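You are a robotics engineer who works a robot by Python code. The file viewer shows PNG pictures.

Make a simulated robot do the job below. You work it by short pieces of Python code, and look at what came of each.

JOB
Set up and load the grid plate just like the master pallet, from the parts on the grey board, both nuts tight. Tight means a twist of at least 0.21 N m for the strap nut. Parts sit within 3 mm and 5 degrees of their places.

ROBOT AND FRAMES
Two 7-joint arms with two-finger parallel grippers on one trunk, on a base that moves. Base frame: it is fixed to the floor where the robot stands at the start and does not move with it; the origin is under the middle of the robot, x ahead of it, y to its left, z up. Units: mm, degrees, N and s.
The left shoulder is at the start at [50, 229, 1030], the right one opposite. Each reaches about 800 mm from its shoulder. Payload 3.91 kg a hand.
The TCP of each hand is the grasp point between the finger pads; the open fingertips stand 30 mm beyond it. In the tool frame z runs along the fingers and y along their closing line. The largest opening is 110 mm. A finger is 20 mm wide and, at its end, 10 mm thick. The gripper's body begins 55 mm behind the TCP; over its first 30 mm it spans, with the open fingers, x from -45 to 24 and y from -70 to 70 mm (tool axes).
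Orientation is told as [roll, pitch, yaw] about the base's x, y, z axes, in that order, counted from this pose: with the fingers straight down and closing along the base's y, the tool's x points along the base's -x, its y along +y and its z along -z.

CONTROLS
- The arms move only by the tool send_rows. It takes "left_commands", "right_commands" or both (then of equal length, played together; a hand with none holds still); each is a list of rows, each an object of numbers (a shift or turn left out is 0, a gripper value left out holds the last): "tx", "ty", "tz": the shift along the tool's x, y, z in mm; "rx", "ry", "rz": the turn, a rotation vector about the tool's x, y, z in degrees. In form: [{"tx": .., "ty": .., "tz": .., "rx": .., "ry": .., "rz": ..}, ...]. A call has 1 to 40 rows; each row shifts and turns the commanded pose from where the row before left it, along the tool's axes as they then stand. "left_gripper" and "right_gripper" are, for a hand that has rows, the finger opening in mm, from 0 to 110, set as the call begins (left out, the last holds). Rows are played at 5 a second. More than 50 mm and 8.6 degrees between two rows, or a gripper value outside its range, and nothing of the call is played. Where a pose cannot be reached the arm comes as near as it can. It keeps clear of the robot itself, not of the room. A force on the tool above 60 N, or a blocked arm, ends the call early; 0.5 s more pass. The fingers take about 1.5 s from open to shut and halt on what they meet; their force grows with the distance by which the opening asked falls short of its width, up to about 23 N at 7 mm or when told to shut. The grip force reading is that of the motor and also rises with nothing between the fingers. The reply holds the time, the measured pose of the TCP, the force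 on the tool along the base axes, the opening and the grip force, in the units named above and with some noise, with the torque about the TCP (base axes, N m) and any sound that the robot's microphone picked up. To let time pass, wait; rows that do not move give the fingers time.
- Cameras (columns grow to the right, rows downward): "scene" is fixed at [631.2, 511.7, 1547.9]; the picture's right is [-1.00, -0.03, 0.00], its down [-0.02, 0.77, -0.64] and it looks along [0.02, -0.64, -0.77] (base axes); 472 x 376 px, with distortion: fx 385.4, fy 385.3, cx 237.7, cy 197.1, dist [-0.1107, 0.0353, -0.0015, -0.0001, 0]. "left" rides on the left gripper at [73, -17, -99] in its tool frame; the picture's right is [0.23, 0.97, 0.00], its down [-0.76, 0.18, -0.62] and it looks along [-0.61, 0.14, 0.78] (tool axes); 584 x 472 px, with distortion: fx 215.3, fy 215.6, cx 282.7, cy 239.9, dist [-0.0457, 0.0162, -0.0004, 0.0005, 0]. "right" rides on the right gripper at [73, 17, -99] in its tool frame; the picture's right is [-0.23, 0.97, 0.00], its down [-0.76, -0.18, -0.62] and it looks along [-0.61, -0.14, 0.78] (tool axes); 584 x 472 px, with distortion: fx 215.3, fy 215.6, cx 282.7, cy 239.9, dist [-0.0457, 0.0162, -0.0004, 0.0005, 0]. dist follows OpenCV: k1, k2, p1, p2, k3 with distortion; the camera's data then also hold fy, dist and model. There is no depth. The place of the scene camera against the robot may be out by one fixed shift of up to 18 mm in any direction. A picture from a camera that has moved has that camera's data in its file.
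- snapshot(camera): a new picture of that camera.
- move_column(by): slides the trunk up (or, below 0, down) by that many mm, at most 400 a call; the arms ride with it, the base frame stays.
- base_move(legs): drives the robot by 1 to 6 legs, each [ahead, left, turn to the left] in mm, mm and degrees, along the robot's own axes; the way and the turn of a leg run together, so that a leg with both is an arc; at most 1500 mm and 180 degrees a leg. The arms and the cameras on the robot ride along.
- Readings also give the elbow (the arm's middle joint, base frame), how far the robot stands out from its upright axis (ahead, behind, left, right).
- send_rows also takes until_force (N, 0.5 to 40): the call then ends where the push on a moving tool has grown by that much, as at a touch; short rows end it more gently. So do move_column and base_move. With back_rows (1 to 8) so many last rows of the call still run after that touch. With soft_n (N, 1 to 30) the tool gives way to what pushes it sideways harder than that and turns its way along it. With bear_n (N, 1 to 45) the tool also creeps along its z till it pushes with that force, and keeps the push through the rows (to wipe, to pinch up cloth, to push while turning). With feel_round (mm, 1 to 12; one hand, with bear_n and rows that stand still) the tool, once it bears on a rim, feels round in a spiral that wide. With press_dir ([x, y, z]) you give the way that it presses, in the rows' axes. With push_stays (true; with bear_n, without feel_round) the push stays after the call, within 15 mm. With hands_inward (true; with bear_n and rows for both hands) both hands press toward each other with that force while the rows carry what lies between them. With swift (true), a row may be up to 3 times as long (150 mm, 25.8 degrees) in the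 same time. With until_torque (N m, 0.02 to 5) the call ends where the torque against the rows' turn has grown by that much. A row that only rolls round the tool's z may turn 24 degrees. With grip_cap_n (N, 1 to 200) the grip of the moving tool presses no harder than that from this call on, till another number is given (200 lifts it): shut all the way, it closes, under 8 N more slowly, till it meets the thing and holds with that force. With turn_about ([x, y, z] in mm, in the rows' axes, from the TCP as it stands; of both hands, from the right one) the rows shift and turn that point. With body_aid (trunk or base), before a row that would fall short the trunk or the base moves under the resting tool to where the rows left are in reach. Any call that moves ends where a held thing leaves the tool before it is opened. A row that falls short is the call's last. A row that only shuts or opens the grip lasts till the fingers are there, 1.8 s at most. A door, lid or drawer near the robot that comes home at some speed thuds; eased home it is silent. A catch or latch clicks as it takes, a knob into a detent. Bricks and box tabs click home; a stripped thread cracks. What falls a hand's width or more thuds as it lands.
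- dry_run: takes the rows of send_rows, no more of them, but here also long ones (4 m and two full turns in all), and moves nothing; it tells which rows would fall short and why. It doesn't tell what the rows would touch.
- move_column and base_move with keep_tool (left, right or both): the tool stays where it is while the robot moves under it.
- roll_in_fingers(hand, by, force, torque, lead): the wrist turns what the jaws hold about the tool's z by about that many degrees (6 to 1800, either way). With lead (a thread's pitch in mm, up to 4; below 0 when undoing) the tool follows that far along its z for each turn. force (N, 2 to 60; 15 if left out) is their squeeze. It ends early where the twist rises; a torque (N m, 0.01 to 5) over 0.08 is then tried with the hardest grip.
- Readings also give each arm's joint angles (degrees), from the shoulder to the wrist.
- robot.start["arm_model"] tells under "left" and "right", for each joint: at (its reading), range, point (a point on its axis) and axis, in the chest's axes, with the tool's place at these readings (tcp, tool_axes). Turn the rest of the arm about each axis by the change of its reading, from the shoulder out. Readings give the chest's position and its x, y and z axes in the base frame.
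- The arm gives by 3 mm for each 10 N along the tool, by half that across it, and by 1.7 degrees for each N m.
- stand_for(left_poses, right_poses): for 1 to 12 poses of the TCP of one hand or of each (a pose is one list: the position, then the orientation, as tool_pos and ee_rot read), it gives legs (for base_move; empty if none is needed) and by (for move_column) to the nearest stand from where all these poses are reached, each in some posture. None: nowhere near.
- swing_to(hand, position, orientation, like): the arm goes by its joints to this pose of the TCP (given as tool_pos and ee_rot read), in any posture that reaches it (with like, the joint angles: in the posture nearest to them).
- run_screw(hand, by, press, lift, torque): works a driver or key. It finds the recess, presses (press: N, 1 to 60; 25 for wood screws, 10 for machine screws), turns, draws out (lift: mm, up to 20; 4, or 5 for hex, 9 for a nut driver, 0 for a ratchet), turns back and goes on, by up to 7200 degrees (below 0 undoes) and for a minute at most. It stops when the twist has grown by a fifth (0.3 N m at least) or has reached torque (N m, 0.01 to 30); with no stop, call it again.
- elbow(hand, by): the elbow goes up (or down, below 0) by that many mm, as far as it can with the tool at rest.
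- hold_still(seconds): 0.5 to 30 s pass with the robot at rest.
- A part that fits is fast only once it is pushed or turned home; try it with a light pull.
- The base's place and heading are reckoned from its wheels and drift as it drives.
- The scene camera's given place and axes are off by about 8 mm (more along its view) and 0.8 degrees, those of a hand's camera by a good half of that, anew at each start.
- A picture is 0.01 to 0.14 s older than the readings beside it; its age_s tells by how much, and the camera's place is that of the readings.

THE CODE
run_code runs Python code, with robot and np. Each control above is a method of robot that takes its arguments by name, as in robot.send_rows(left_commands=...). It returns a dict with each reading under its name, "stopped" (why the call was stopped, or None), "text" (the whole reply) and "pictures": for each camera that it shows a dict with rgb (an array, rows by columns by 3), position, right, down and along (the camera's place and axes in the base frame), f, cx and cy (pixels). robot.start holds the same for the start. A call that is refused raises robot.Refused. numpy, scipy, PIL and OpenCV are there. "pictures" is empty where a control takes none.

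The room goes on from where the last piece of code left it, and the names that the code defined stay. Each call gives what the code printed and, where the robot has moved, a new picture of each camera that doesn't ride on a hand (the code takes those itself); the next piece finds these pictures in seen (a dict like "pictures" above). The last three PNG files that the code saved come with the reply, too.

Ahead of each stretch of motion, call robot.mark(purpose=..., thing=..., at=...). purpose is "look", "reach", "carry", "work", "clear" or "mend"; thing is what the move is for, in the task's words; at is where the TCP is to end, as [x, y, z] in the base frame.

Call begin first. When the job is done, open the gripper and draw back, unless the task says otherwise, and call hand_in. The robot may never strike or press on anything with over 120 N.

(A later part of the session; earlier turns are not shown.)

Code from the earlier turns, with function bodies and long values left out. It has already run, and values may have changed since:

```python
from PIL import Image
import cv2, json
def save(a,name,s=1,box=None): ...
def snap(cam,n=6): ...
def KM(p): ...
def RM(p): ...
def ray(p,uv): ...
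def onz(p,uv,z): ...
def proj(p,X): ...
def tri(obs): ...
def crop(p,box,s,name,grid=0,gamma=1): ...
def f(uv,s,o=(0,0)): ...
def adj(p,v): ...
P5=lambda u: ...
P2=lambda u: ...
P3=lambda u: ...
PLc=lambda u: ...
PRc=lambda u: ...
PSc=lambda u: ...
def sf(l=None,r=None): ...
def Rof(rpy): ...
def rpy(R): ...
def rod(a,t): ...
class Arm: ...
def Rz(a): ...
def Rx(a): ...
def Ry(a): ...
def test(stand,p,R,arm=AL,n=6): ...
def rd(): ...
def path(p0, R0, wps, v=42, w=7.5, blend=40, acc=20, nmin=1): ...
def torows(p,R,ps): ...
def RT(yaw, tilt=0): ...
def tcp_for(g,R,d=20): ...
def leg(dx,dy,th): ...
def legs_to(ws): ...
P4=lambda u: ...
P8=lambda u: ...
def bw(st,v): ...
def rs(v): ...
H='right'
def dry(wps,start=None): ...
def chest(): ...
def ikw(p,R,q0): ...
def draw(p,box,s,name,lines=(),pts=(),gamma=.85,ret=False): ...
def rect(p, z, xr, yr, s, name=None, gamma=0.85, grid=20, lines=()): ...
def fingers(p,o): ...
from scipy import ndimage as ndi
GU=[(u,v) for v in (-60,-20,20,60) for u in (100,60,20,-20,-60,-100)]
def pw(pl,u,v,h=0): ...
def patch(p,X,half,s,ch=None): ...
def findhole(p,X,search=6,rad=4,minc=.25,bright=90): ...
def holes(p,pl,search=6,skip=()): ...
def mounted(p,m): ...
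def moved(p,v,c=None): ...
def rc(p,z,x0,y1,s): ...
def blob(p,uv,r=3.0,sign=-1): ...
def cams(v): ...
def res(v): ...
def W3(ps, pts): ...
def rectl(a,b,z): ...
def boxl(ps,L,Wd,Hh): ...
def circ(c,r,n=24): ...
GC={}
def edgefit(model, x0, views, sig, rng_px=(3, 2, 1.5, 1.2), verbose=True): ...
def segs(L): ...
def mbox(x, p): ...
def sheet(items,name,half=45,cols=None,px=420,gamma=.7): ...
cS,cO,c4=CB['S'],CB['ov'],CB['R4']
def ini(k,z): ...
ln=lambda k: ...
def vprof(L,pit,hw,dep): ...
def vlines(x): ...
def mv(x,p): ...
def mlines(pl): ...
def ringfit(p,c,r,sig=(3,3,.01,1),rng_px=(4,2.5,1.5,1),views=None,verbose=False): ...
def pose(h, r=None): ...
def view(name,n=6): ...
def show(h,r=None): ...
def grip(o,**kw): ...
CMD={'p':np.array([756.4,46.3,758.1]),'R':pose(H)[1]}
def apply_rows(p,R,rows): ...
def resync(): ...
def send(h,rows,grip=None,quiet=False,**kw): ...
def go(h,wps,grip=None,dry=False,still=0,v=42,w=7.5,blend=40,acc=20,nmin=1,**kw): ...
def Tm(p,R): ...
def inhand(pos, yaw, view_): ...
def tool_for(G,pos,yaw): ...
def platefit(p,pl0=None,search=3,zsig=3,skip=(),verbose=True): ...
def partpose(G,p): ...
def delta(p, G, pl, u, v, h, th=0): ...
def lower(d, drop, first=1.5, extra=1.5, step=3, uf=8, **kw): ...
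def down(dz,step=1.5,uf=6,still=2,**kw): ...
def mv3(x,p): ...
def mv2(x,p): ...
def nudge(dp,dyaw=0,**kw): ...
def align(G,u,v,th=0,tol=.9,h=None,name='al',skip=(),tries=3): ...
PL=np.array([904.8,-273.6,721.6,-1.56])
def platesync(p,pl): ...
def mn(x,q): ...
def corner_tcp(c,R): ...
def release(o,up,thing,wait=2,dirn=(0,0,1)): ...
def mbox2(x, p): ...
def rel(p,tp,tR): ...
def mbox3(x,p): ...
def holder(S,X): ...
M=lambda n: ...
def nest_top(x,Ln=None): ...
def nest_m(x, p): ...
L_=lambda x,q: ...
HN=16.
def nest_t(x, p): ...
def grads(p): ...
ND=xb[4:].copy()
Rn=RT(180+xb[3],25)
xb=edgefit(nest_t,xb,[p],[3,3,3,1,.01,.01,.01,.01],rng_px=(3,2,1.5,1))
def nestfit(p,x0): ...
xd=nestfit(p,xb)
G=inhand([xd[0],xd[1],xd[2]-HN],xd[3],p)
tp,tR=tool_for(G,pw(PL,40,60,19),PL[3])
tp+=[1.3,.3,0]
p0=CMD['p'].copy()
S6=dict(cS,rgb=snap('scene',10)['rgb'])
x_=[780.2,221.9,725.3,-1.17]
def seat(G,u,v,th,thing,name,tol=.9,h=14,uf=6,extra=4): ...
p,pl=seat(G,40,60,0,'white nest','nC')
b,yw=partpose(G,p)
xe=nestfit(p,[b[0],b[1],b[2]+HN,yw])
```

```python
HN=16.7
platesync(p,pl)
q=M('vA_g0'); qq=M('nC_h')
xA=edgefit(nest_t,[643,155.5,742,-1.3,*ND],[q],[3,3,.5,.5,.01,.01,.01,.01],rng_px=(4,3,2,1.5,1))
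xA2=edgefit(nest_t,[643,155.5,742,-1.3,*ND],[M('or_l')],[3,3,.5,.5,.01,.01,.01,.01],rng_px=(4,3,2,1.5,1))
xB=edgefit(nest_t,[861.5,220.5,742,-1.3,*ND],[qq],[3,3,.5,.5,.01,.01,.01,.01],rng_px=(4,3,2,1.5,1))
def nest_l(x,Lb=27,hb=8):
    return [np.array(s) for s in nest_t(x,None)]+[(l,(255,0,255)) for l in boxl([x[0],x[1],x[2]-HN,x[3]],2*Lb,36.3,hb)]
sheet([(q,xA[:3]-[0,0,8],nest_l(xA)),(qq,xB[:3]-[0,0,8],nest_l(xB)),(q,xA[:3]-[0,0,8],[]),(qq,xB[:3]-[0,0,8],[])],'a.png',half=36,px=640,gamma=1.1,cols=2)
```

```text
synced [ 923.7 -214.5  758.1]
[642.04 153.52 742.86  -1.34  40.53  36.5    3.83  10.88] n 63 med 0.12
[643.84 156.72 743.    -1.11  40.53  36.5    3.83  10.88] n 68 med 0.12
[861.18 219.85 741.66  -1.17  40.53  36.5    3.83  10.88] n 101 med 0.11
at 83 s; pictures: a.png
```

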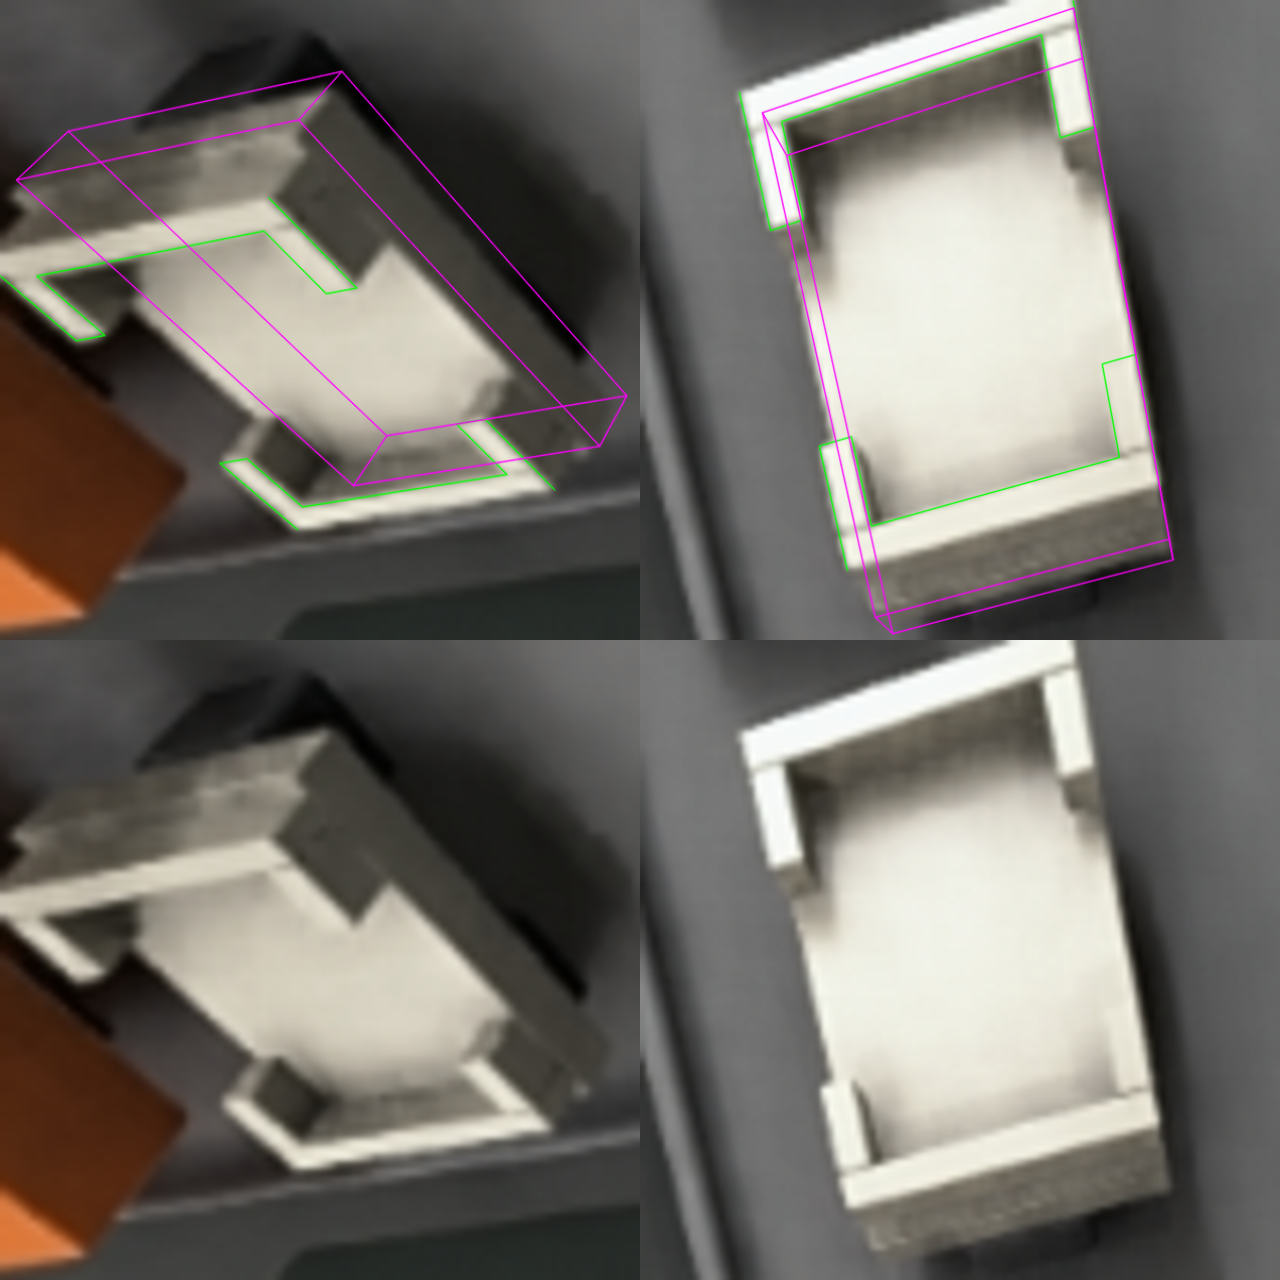

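```python
release(45,30,'white nest')
xA[:4]=[643,155.3,742,-1.25]
Rn=RT(270+xA[3],30); tn=corner_tcp(W3(xA[:4],[0,-3,-6.5]),Rn); print(tn)
robot.mark(purpose='reach',thing='second white nest',at=tn)
go(H,[(CMD['p']+[-5,15,45],CMD['R']),(tn+[5,-10,68],Rn),(tn+[0,0,22],Rn)],grip=62,still=2,blend=28)
p=view('nA_h'); xb=edgefit(nest_t,[*xA[:4],*ND],[p],[3,3,3,1,.01,.01,.01,.01],rng_px=(5,3,2,1.5,1))
draw(p,(120,20,480,300),3,'a.png',[np.array(s) for s in nest_t(xb,p)]+fingers(p,62),gamma=1.)
```

```text
[642.8  145.96 766.48]
t 88.3 pos [643.23 148.2  788.02] read [642.6, 145.8, 787.2] rot [ -0.16  29.94 -91.25] F [0.0, 0.1, 0.8] T [0.01, -0.01, 0.0] open 62.4 grip 0.0 
  q [77.7, 107.1, -94.2, 115.9, -95.5, 44.1, 3.3] elb [626.6, -235.9, 1036.5] chz 1021.0 stop None
  err [ 0.42  2.23 -0.46] [-0.07  0.14  0.08] 
[642.61 157.05 743.9   -1.28  40.53  36.5    3.84  10.88] n 80 med 0.12
at 88 s; pictures: scene, a.png
```

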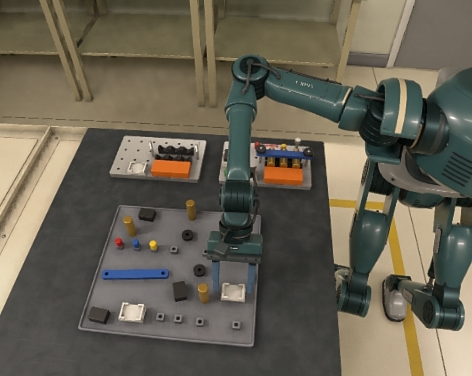

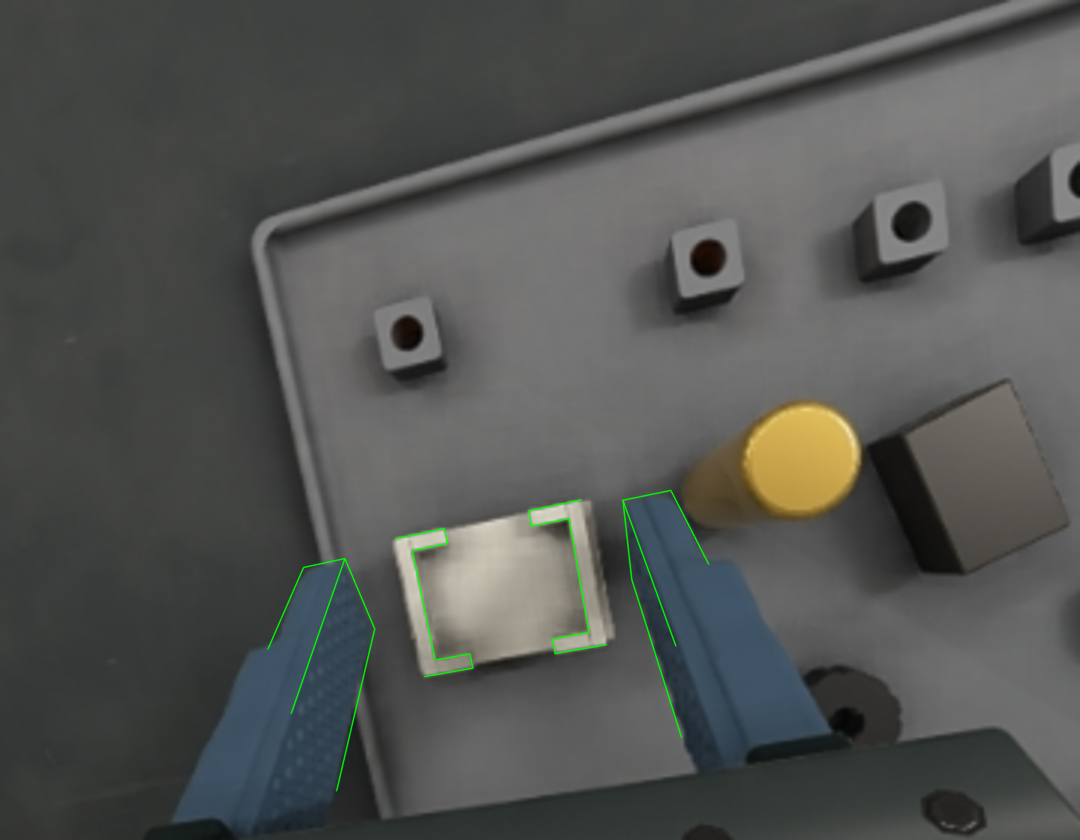

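```python
Rn=RT(270+xb[3],30)
go(H,[rel(p,corner_tcp(W3(xb[:4],[0,-3,-7.0]),Rn),Rn)],grip=58,still=2)
p=view('nA_g0'); xb=nestfit(p,xb)
e=Rz(-xb[3])@(p['tcp']+p['R']@[-10,0,30]-xb[:3]); print('corner in nest frame',e)
if abs(e[0])<1.5 and -8.2<e[2]<-5.8:
    grip(0); p=view('nA_g1'); xd=nestfit(p,xb); xb=xd
draw(p,(180,100,400,290),5,'a.png',[np.array(s) for s in nest_t(xb,p)]+fingers(p,rd()['right_opening']),gamma=1.)
```

```text
shift [ -0.83  -0.49 -20.14] turn [ 0.06 -0.14 -0.11]
t 89.2 pos [642.71 147.47 767.94] read [642.3, 145.5, 768.5] rot [  0.37  30.12 -90.99] F [-0.1, 1.1, -0.2] T [0.01, 0.02, 0.0] open 58.4 grip 0.1 
  q [75.3, 105.5, -97.5, 114.8, -99.0, 38.8, 5.4] elb [629.1, -230.0, 1044.2] chz 1028.9 stop None
  err [ 0.73  1.99 -0.4 ] [ 0.04 -0.18  0.19] 
[642.17 156.77 742.81  -1.16  40.53  36.5    3.83  10.88] n 91 med 0.12
corner in nest frame [ 0.91 -2.88 -5.83]
t 90.2 pos [642.81 145.81 768.65] read [642.9, 146.0, 767.6] rot [  0.32  30.13 -91.07] F [0.2, -0.2, -1.0] T [0.0, 0.05, 0.01] open 47.8 grip 23.4 
  q [75.3, 105.5, -97.5, 114.9, -98.9, 38.8, 5.3] elb [629.1, -230.0, 1044.2] chz 1028.9 stop None
  err [0.83 0.33 0.31] [ 0.06 -0.14  0.13] 
[643.08 155.01 743.21  -1.14  40.53  36.5    3.83  10.88] n 85 med 0.12
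at 90 s; pictures: scene, a.png
```

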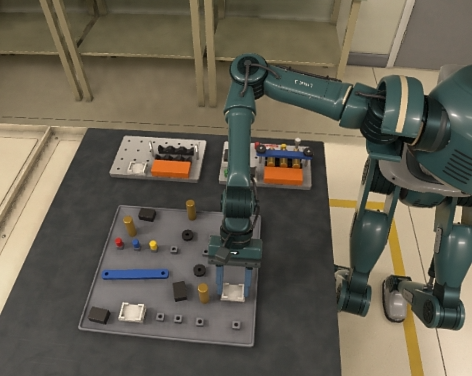

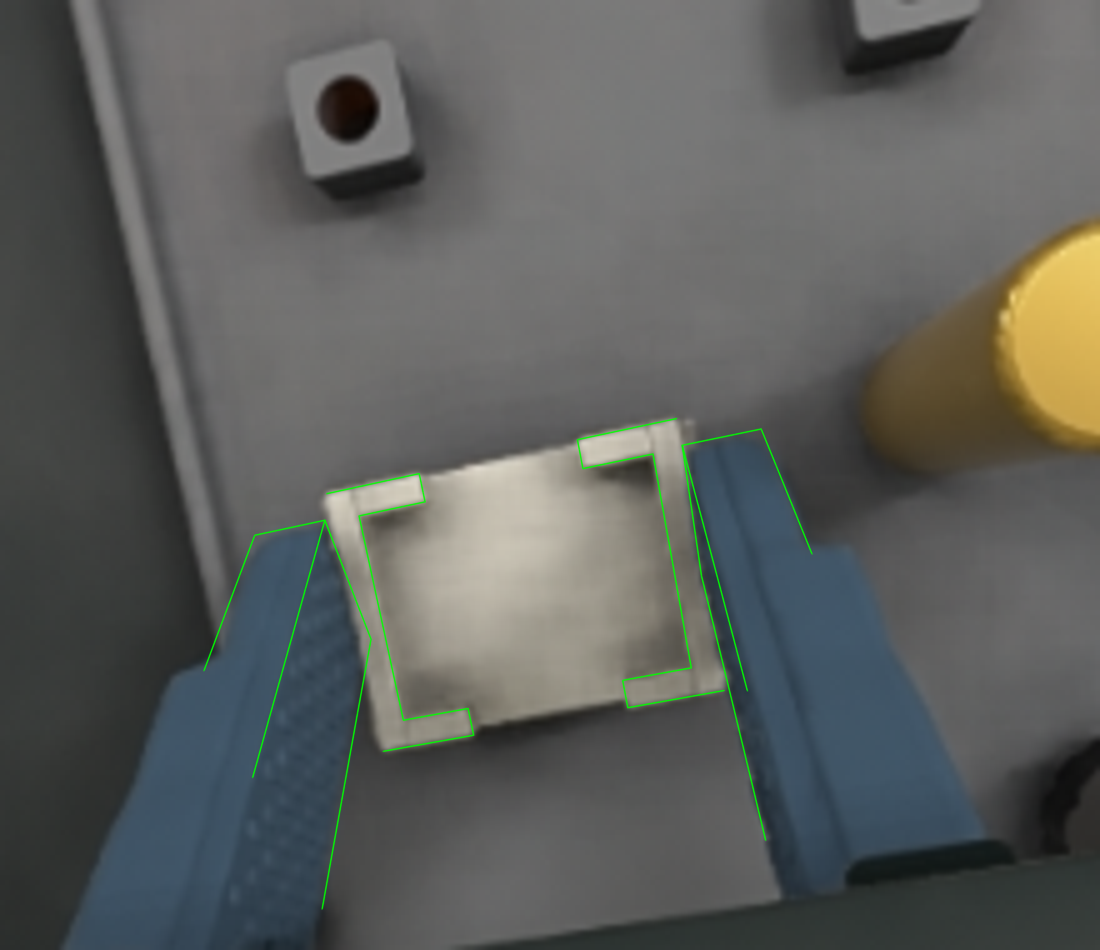

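```python
def toplate(n):  # view re-posed so that the plate seen in it lies at PL
    q=M(n); pl=platefit(q,verbose=False); Q=Rz(PL[3]-pl[3]); w=dict(q)
    w['position']=PL[:3]+Q@(q['position']-pl[:3]); w['right'],w['down'],w['along']=(Q@RM(q)).T
    w['tcp']=PL[:3]+Q@(q['tcp']-pl[:3]); w['R']=Q@q['R']; return w
vs=[toplate(n) for n in ('vB_p4','vA_p3','or_p3','nC_s','vB_p')]
us=[f((78,360),4,(150,40)),f((598,284),3,(100,0)),f((806,151),3,(100,0)),f((1017,823),4,(160,40)),P2((381,232))]
s1,er=tri(list(zip(vs,us))); print(s1,er)
s1=ringfit(None,s1,3.3,(2,2,2,1),(1.5,1,1),views=vs,verbose=True); print('stud 1 in plate frame',Rz(-PL[3])@(s1[:3]-PL[:3]))
STUD=[pw(PL,8,0,60),pw(PL,-128,0,60)]
def clear(tp,tR,pts,o=60):
    # least distance from points to the gripper's boxes
    bx=[([-24,-70,-125],[24,70,-55]),([-48,-20,-110],[-24,20,-55]),([-12,o/2,-55],[18,o/2+15,5]),([-12,-o/2-15,-55],[18,-o/2,5]),([-10,o/2,5],[10,o/2+10,30]),([-10,-o/2-10,5],[10,-o/2,30]),([55,0,-120],[92,35,-85])]
    L=(np.array(pts,float)-tp)@tR
    return np.array([np.linalg.norm(np.maximum(np.maximum(np.array(a)-L,L-np.array(b)),0),axis=1).min() for a,b in bx])
def studpts(): return np.vstack([circ(s-[0,0,h],4,12) for s in STUD for h in (0,10,20,30,40)])
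G=inhand([xd[0],xd[1],xd[2]-HN],xd[3],p); CMD['R']=p['R']
tp,tR=tool_for(G,pw(PL,100,0,0),PL[3]-90); print(tp,rpy(tR),clear(tp,tR,studpts(),56))
go(H,[(CMD['p']+[0,0,85],CMD['R']),([tp[0],tp[1],850],tR),(tp,tR)],dry=True)
```

```text
[ 912.69 -274.    780.66] [array([ 0.5, -0.8]), array([-0.3, -0.4]), array([ 0.1, -1. ]), array([-0.8,  1.1]), array([0.6, 0.1])]
[ 912.7  -274.16  781.65    3.01] n 84 med 0.12
stud 1 in plate frame [ 7.92 -0.34 60.05]
[ 995.57 -275.98  763.74] [  0.32  30.13 178.51] [ 35.19  11.19  54.15  54.42  77.66  77.8  118.07]
19 every row is in reach
at 90 s; pictures: scene
```

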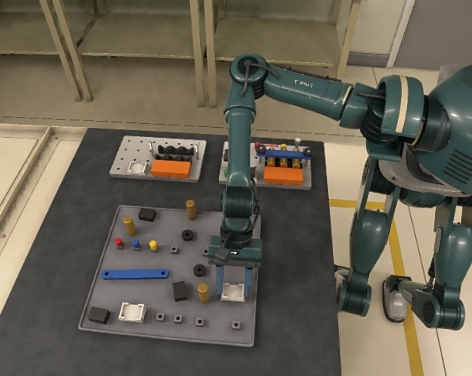

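```python
tp=tp+[1.5,0,19]
robot.mark(purpose='carry',thing='second white nest',at=tp-[0,0,19])
go(H,[(CMD['p']+[0,0,85],CMD['R']),([tp[0],tp[1],850],tR),(tp,tR)],still=3,acc=11,blend=35,v=38)
p=view('nA_p'); pl=platefit(p); b,yw=partpose(G,p); print(b+[0,0,HN],yw)
xe=nestfit(p,[b[0],b[1],b[2]+HN,yw])
draw(p,(100,0,520,300),3,'a.png',[np.array(s) for s in nest_t(xe,p)]+[circ(pw(pl,u,v),4) for u,v in GU],gamma=1)
```

```text
t 95.3 pos [ 996.56 -275.97  781.24] read [997.4, -275.0, 782.8] rot [  0.13  29.94 178.03] F [0.0, 0.3, -0.1] T [0.0, 0.02, -0.02] open 47.8 grip 23.2 
  q [97.2, 115.4, -112.9, 38.9, -83.9, 47.7, 9.1] elb [609.7, -278.5, 1010.1] chz 1029.3 stop None
  err [-0.53  0.01 -1.5 ] [ 0.17  0.19 -0.4 ] 
plate [ 905.62 -272.8   720.86   -1.62] n 2 med px 0.0
[1005.61 -276.24  755.77] -91.95272786719462
[1005.73 -276.11  751.19  -92.08   40.53   36.5     3.83   10.88] n 70 med 0.11
at 95 s; pictures: scene, a.png
```

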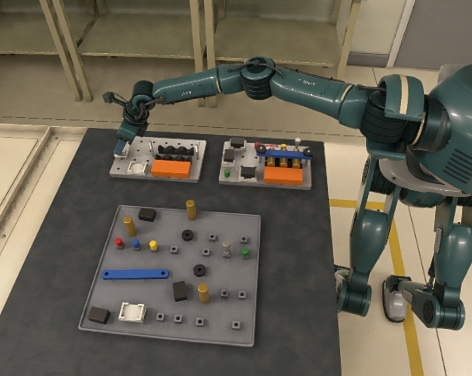

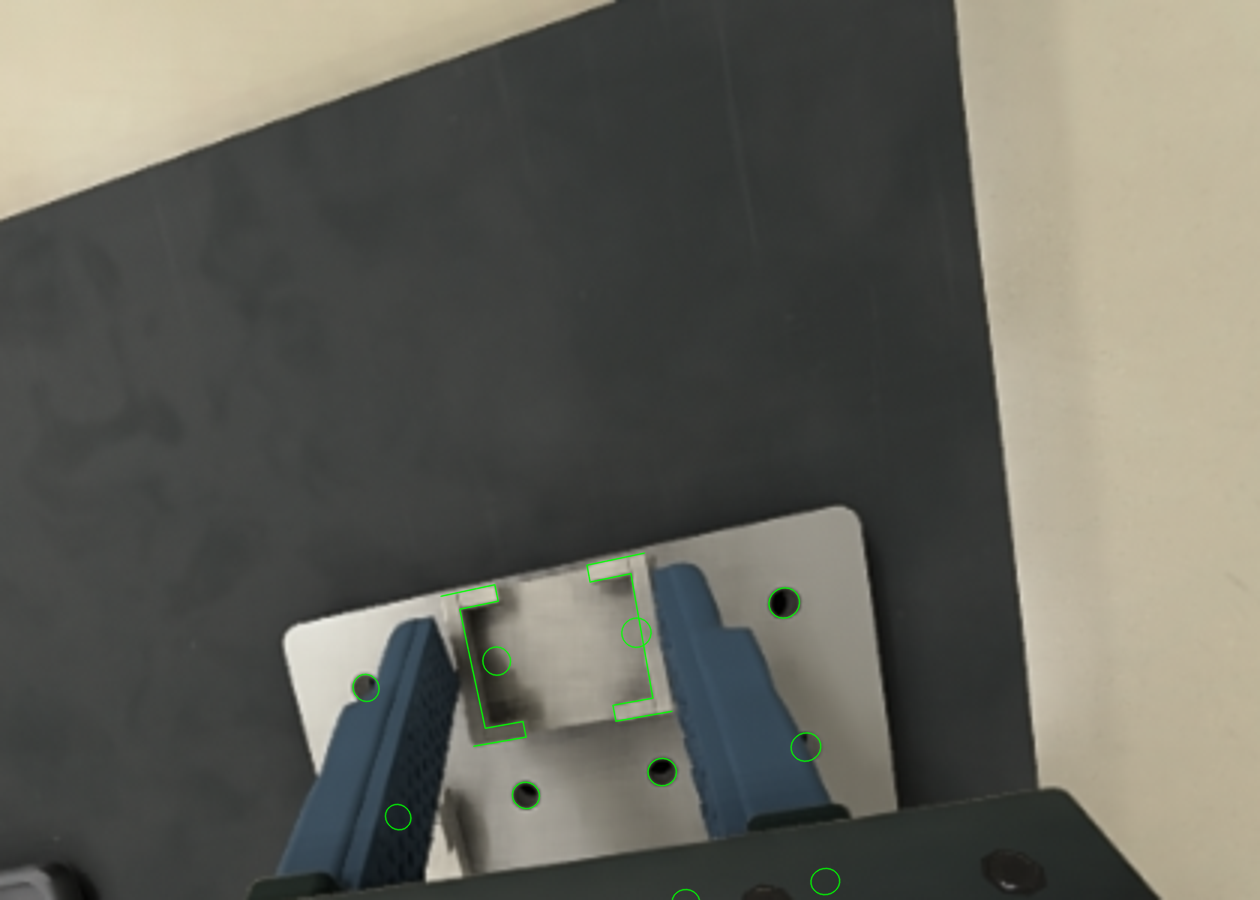

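```python
def nest6(x,p):
    base=np.array(nest_t([0,0,0,0,*ND],p)); R=Rz(x[3])@Rx(x[4])@Ry(x[5]); return base@R.T+x[:3]
x6=edgefit(nest6,[*xe[:4],0,0],[p],[3,3,4,1,10,3],rng_px=(2,1.5,1,1))
pg_=M('nA_g1'); x6g=edgefit(nest6,[*xd[:4],0,0],[pg_],[3,3,4,1,10,3],rng_px=(2,1.5,1,1))
a=draw(pg_,(220,165,350,265),6,'',[],gamma=1,ret=True); b_=draw(p,(220,165,350,265),6,'',[],gamma=1,ret=True)
c_=draw(pg_,(220,165,350,265),6,'',list(nest6(x6g,p)),gamma=1,ret=True); d_=draw(p,(220,165,350,265),6,'',list(nest6(x6,p)),gamma=1,ret=True)
Image.fromarray(np.vstack([np.hstack([a,b_]),np.hstack([c_,d_])])).save('a.png')
S6=dict(cS,rgb=snap('scene',12)['rgb']); draw(S6,(100,115,160,175),14,'b.png',[],gamma=.8)
```

```text
[1005.78 -276.11  751.19  -92.1    -1.14    0.24] n 70 med 0.12
[643.04 155.   743.27  -1.12   0.05  -0.69] n 85 med 0.12
at 95 s; pictures: a.png, b.png
```

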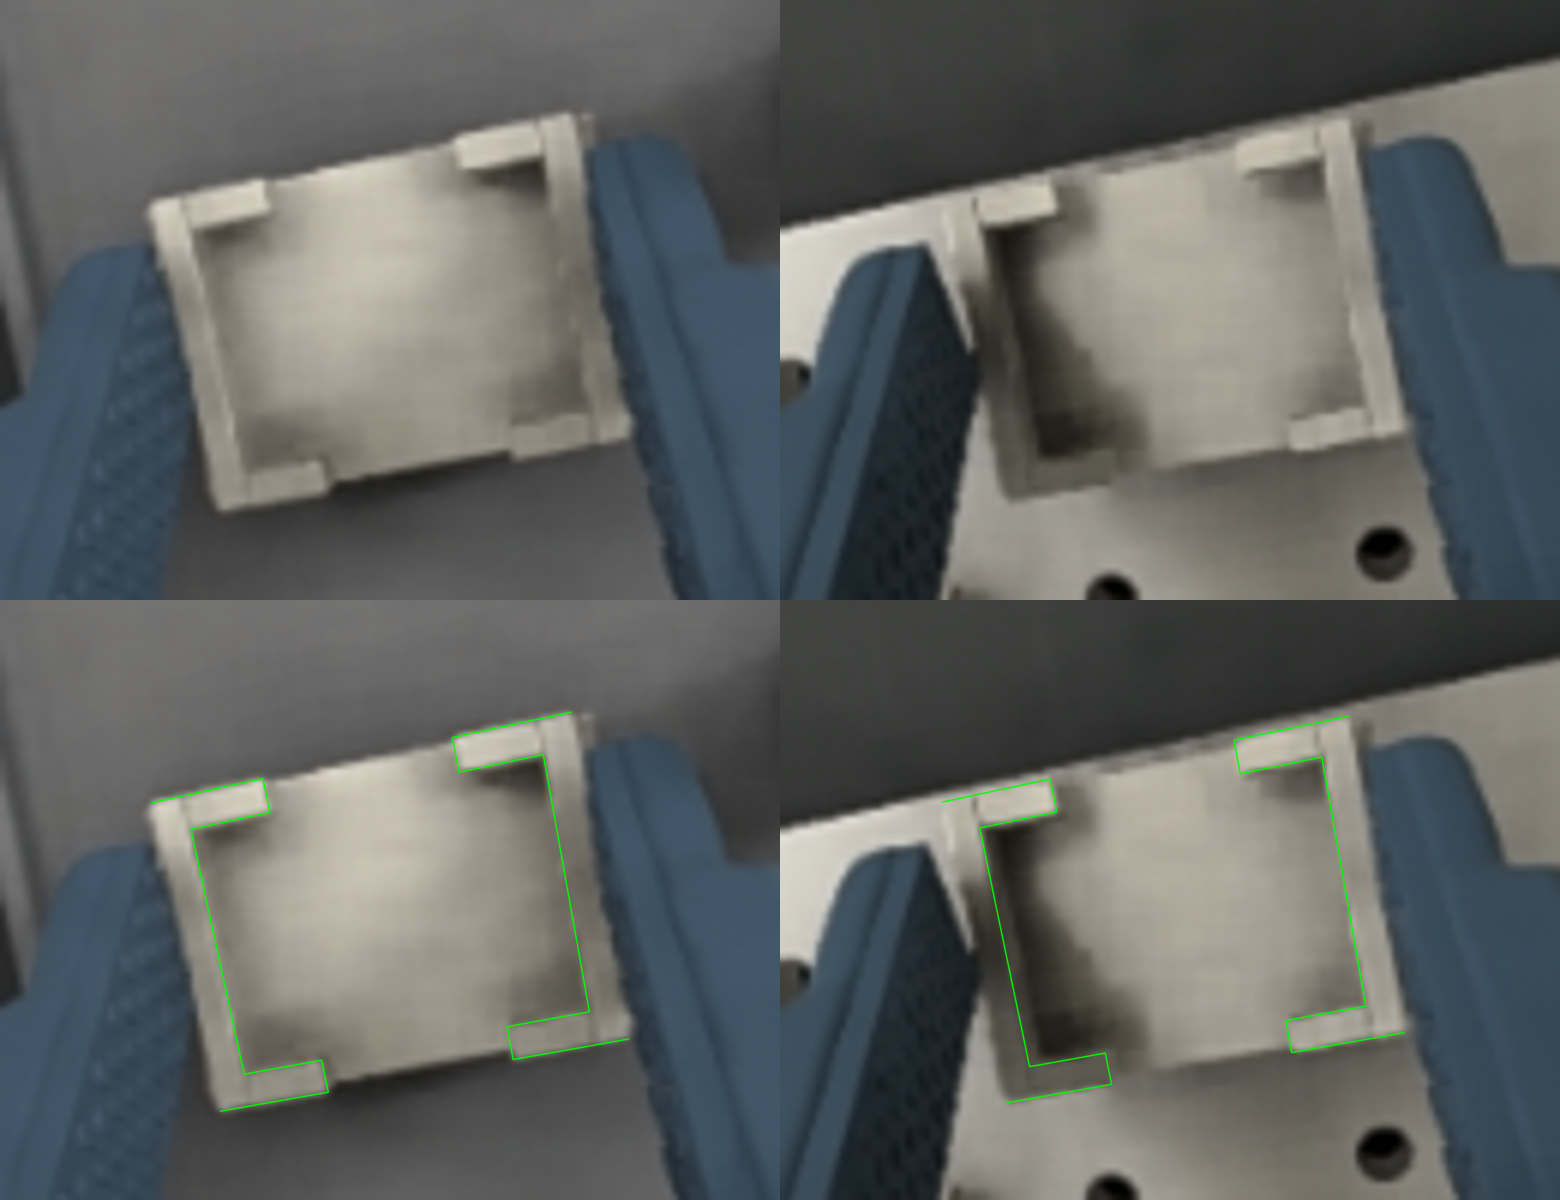

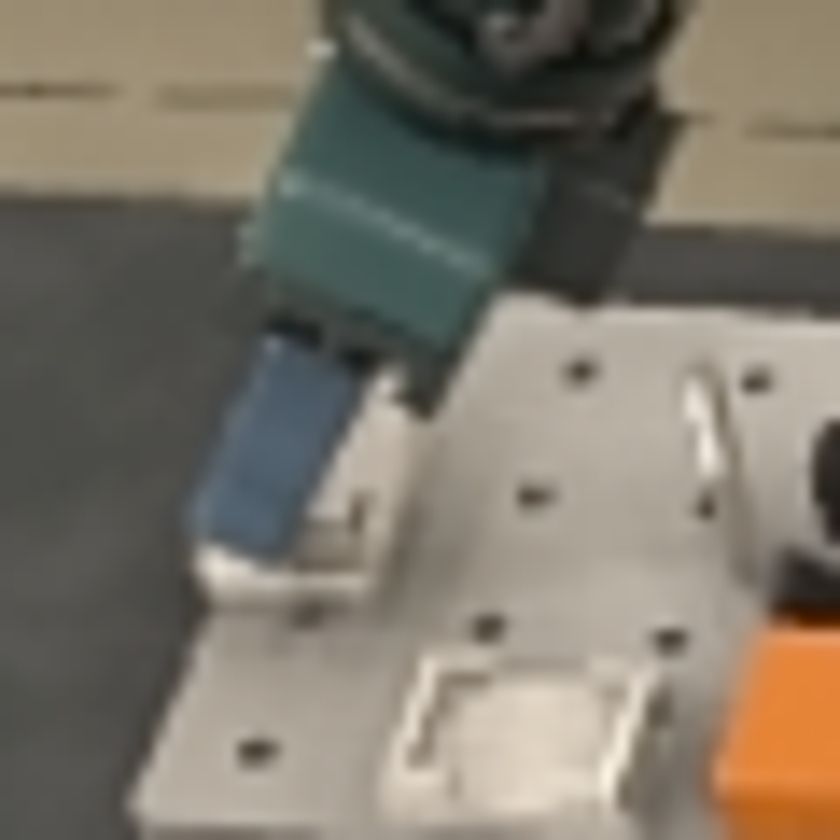

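```python
# plate outline in its own frame, from earlier views
def pl_out(x,q):
    return segs([pw(PL,x[0],-70),pw(PL,x[0],70)])+segs([pw(PL,60,x[1]),pw(PL,110,x[1])])+segs([pw(PL,70,x[2]),pw(PL,110,x[2])])
PO=edgefit(pl_out,[121,-82,82],[toplate('nC_s'),toplate('nC_p')],[3,3,3],rng_px=(4,3,2,1.5,1))
def platefit2(p,vis,edges,pl0=None):
    pl0=PL if pl0 is None else pl0
    def m(x,q):
        out=[]
        for u,v in vis: out+=segs(circ(pw(x,u,v),4,10))
        for a,b in edges: out+=segs([pw(x,*a),pw(x,*b)])
        return out
    x=edgefit(m,pl0,[p],[4,4,3,.4],rng_px=(4,2.5,1.5,1,1)); return x,[np.array(s) for s in m(x,p)]
VIS=[(100,-60),(60,20),(60,-20)]; EDG=[((PO[0],-72),(PO[0],-35)),((PO[0],45),(PO[0],72)),((50,PO[1]),(110,PO[1])),((80,PO[2]),(110,PO[2]))]
pl,Ls=platefit2(p,VIS,EDG,pl)
G=inhand([x6[0],x6[1],x6[2]-HN],x6[3],p)
d=delta(p,G,pl,100,0,0,-90)
draw(p,(180,150,420,290),5,'a.png',Ls+list(nest6(x6,p)),gamma=1)
```

```text
[122.08 -82.1   82.16] n 249 med 0.12
[ 905.66 -272.75  721.21   -1.68] n 113 med 0.12
  shift [ -0.16   0.35 -13.28] turn [0.   0.   0.42]
at 95 s; pictures: a.png
```

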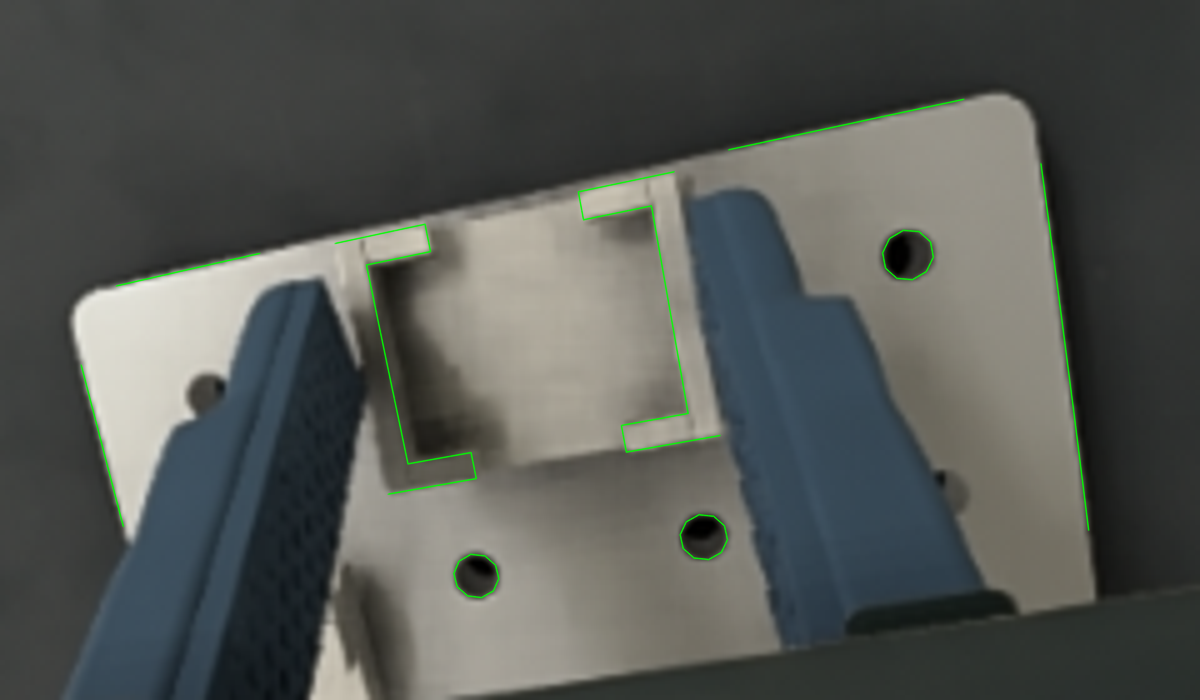

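```python
robot.mark(purpose='work',thing='second white nest',at=d[0])
lower(d,0,first=1,extra=4,uf=5,step=2.5)
p=view('nA_s'); pl,Ls=platefit2(p,VIS,EDG,pl); b,yw=partpose(G,p)
x6=edgefit(nest6,[b[0],b[1],b[2]+HN,yw,0,0],[p],[3,3,4,1,10,3],rng_px=(4,3,2,1.5,1,1)); print('top in plate frame',Rz(-pl[3])@(x6[:3]-pl[:3]),x6[3]-pl[3])
draw(p,(180,150,420,290),5,'a.png',Ls+list(nest6(x6,p)),gamma=1)
```

```text
t 97.5 pos [ 995.42 -276.18  768.43] read [995.7, -274.7, 767.6] rot [  0.    30.15 178.59] F [0.9, -0.5, 2.4] T [0.07, 0.0, -0.03] open 47.8 grip 22.8 
  q [100.5, 115.1, -116.7, 37.6, -82.9, 46.2, 7.6] elb [607.9, -275.8, 1002.4] chz 1029.3 stop stopped in row 9 (right hand): the force on the tool changed by as much as was asked; the commanded pose now lies on the row's line, as far along as the tool got
  NOTE ["stopped in row 9 (right hand): the force on the tool changed by as much as was asked; the commanded pose now lies on the row's line, as far along as the tool got"]
  err [0. 0. 0.] [0. 0. 0.] resynced
[ 905.12 -272.94  721.81   -1.53] n 120 med 0.12
[1004.74 -276.15  738.22  -91.2    -0.39    0.43] n 79 med 0.11
top in plate frame [99.67 -0.55 16.41] -89.66668180373868
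at 98 s; pictures: scene, a.png
```

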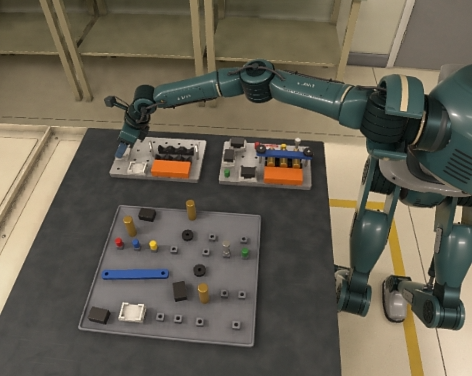

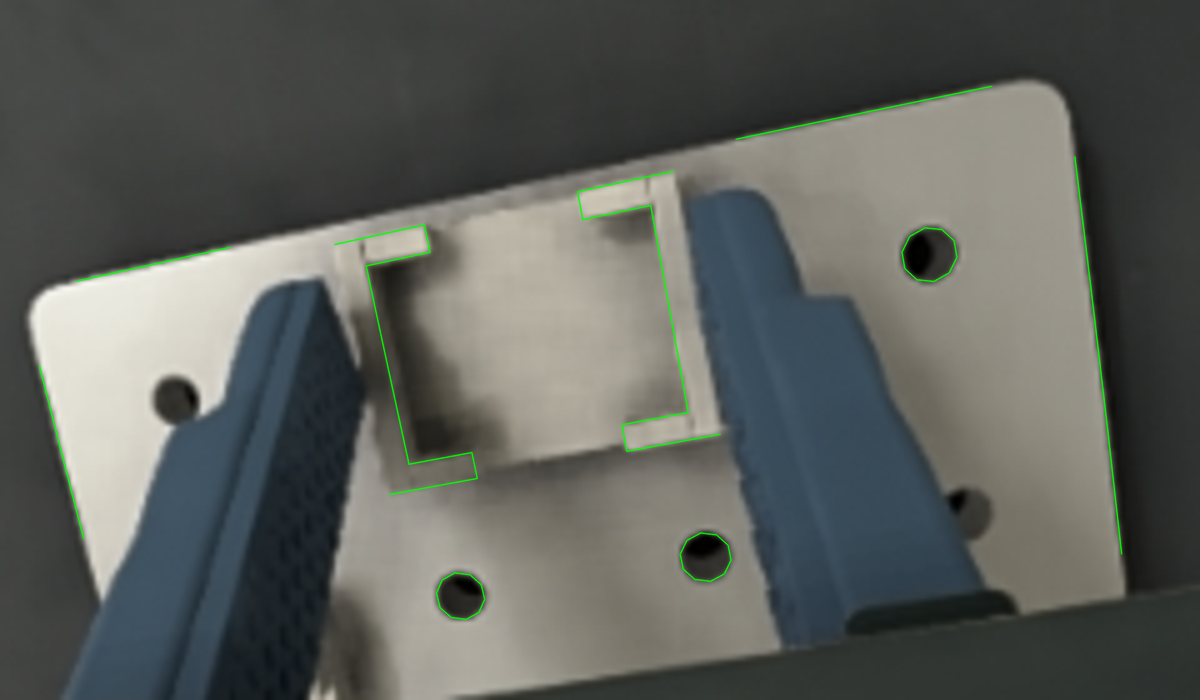

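```python
PL=np.array([905.6,-273.3,721.4,-1.57])
platesync(p,pl)
def run(ps,grip=None,still=0,**kw):
    rows=torows(CMD['p'],CMD['R'],ps)+[{}]*still
    t=robot.dry_run(right_commands=rows)['text']
    if 'every row is in reach' not in t: raise RuntimeError(t)
    return send(H,rows,grip,**kw)
def carry(tp,tR,zt,slow=(2,3,3.5,4,5),still=3,v=40,via=()):
    p,R=CMD['p'].copy(),CMD['R']; ps=[(p+[0,0,z],R) for z in np.cumsum(slow)]
    p1=ps[-1][0] if ps else p
    ps+=path(p1,R,[(np.array([p[0],p[1],zt]),R),*via,(np.array([tp[0],tp[1],zt]),tR),(tp,tR)],v=v,acc=12,blend=32)
    return run(ps,still=still)
release(56,30,'second white nest')
xB[:4]=[861.2,220.2,742,-1.2]
Rn=RT(180+xB[3],28); tn=corner_tcp(W3(xB[:4],[-19,0,-12.8]),Rn); print(tn)
robot.mark(purpose='reach',thing='third white nest',at=tn)
go(H,[(CMD['p']+[-5,10,42],CMD['R']),(tn+[5,-15,70],Rn),(tn+[0,0,22],Rn)],grip=50,still=2,blend=28)
p=view('nB_h'); xb=edgefit(nest_t,[*xB[:4],*ND],[p],[3,3,3,1,.01,.01,.01,.01],rng_px=(5,3,2,1.5,1))
draw(p,(120,20,480,300),3,'a.png',[np.array(s) for s in nest_t(xb,p)]+fingers(p,50),gamma=1.)
```

```text
synced [ 995.9  -276.61  768.01]
[836.95 220.71 760.38]
t 103.0 pos [837.78 221.87 780.5 ] read [836.7, 221.8, 780.2] rot [ -0.08  27.79 178.67] F [0.5, 0.0, 0.9] T [0.02, -0.01, 0.02] open 50.1 grip 0.1 
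  q [67.2, 70.8, -73.9, 61.5, -121.5, 74.9, 79.2] elb [637.2, -51.0, 993.2] chz 1034.9 stop None
  err [ 0.84  1.16 -1.86] [ 0.08  0.21 -0.1 ] 
[862.62 221.06 743.09  -1.03  40.53  36.5    3.83  10.88] n 86 med 0.12
at 103 s; pictures: scene, a.png
```

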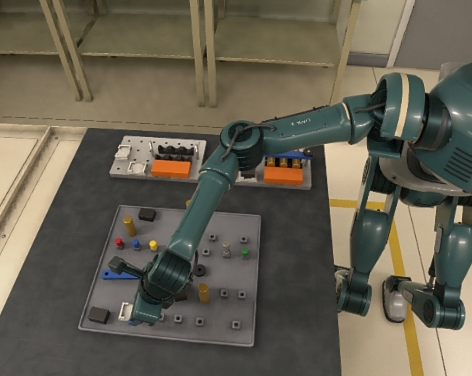

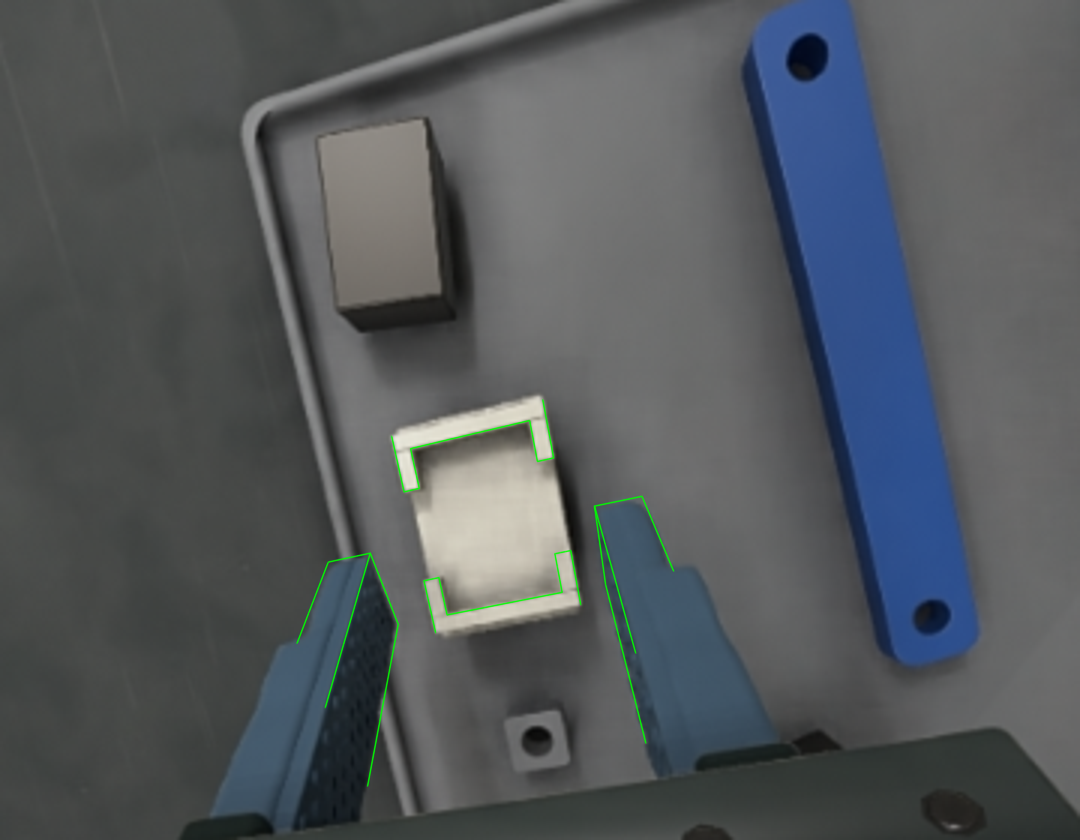

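```python
Rn=RT(180+xb[3],28)
go(H,[rel(p,corner_tcp(W3(xb[:4],[-19,0,-13.2]),Rn),Rn)],grip=45,still=2)
p=view('nB_g0'); xb=nestfit(p,xb)
e=Rz(-xb[3])@(p['tcp']+p['R']@[-10,0,30]-xb[:3]); print('corner in nest frame',e)
assert abs(e[1])<1.3 and -14.5<e[2]<-10.5
grip(0); p=view('nB_g1'); xd=nestfit(p,xb)
G=inhand([xd[0],xd[1],xd[2]-HN],xd[3],p); CMD['R']=p['R']
tp,tR=tool_for(G,pw(PL,80,-60,0),PL[3]); cl=clear(tp,tR,studpts(),46); print(tp,cl); assert cl.min()>6
robot.mark(purpose='carry',thing='third white nest',at=tp)
carry(tp+[1,0,21],tR,845)
p=view('nB_p'); b,yw=partpose(G,p); print(b+[0,0,HN],yw)
xe=nestfit(p,[b[0],b[1],b[2]+HN,yw])
draw(p,(120,80,480,300),4,'a.png',[np.array(s) for s in nest_t(xe,p)]+[circ(pw(PL,u,v),4) for u,v in GU],gamma=1)
```

```text
shift [  0.59  -0.37 -19.43] turn [-0.08 -0.2   0.26]
t 103.9 pos [836.71 219.79 761.02] read [837.3, 220.2, 761.3] rot [ -0.06  28.38 179.03] F [0.2, 0.1, 0.3] T [0.03, 0.01, 0.03] open 44.9 grip 0.0 
  q [64.9, 70.4, -74.5, 61.1, -121.8, 72.0, 80.2] elb [636.4, -53.3, 986.8] chz 1034.9 stop None
  err [-0.82 -0.54 -1.92] [ 0.13 -0.17 -0.  ] 
[861.36 219.99 742.29  -1.31  40.53  36.5    3.84  10.88] n 98 med 0.12
corner in nest frame [-19.18  -0.7  -12.42]
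t 104.5 pos [836.61 219.9  761.32] read [837.3, 220.3, 761.6] rot [ -0.07  28.38 179.02] F [0.7, -0.7, 0.8] T [-0.02, -0.01, -0.03] open 36.6 grip 22.4 
  q [64.9, 70.3, -74.4, 61.1, -121.8, 72.1, 80.1] elb [637.4, -53.0, 988.0] chz 1034.9 stop None
  err [-0.92 -0.43 -1.62] [ 0.13 -0.17 -0.01] 
[861.42 219.72 742.06  -0.88  40.53  36.5    3.83  10.88] n 97 med 0.12
[ 959.12 -334.99  757.36] [ 12.82  37.48  81.04  25.04  88.77  45.66 109.48]
t 110.4 pos [ 962.33 -334.43  778.95] read [961.1, -334.1, 779.3] rot [  0.22  28.02 178.53] F [-0.8, 0.0, 0.2] T [-0.02, 0.03, 0.02] open 36.6 grip 22.6 
  q [98.3, 125.4, -108.0, 44.9, -87.8, 50.7, 4.4] elb [579.2, -318.8, 1002.8] chz 1034.0 stop None
  err [2.2  0.55 0.6 ] [-0.25  0.36  0.06] 
[ 986.9  -335.04  759.54] -1.509853586622582
[ 987.08 -334.83  759.09   -1.53   40.53   36.5     3.83   10.88] n 97 med 0.12
at 110 s; pictures: scene, a.png
```

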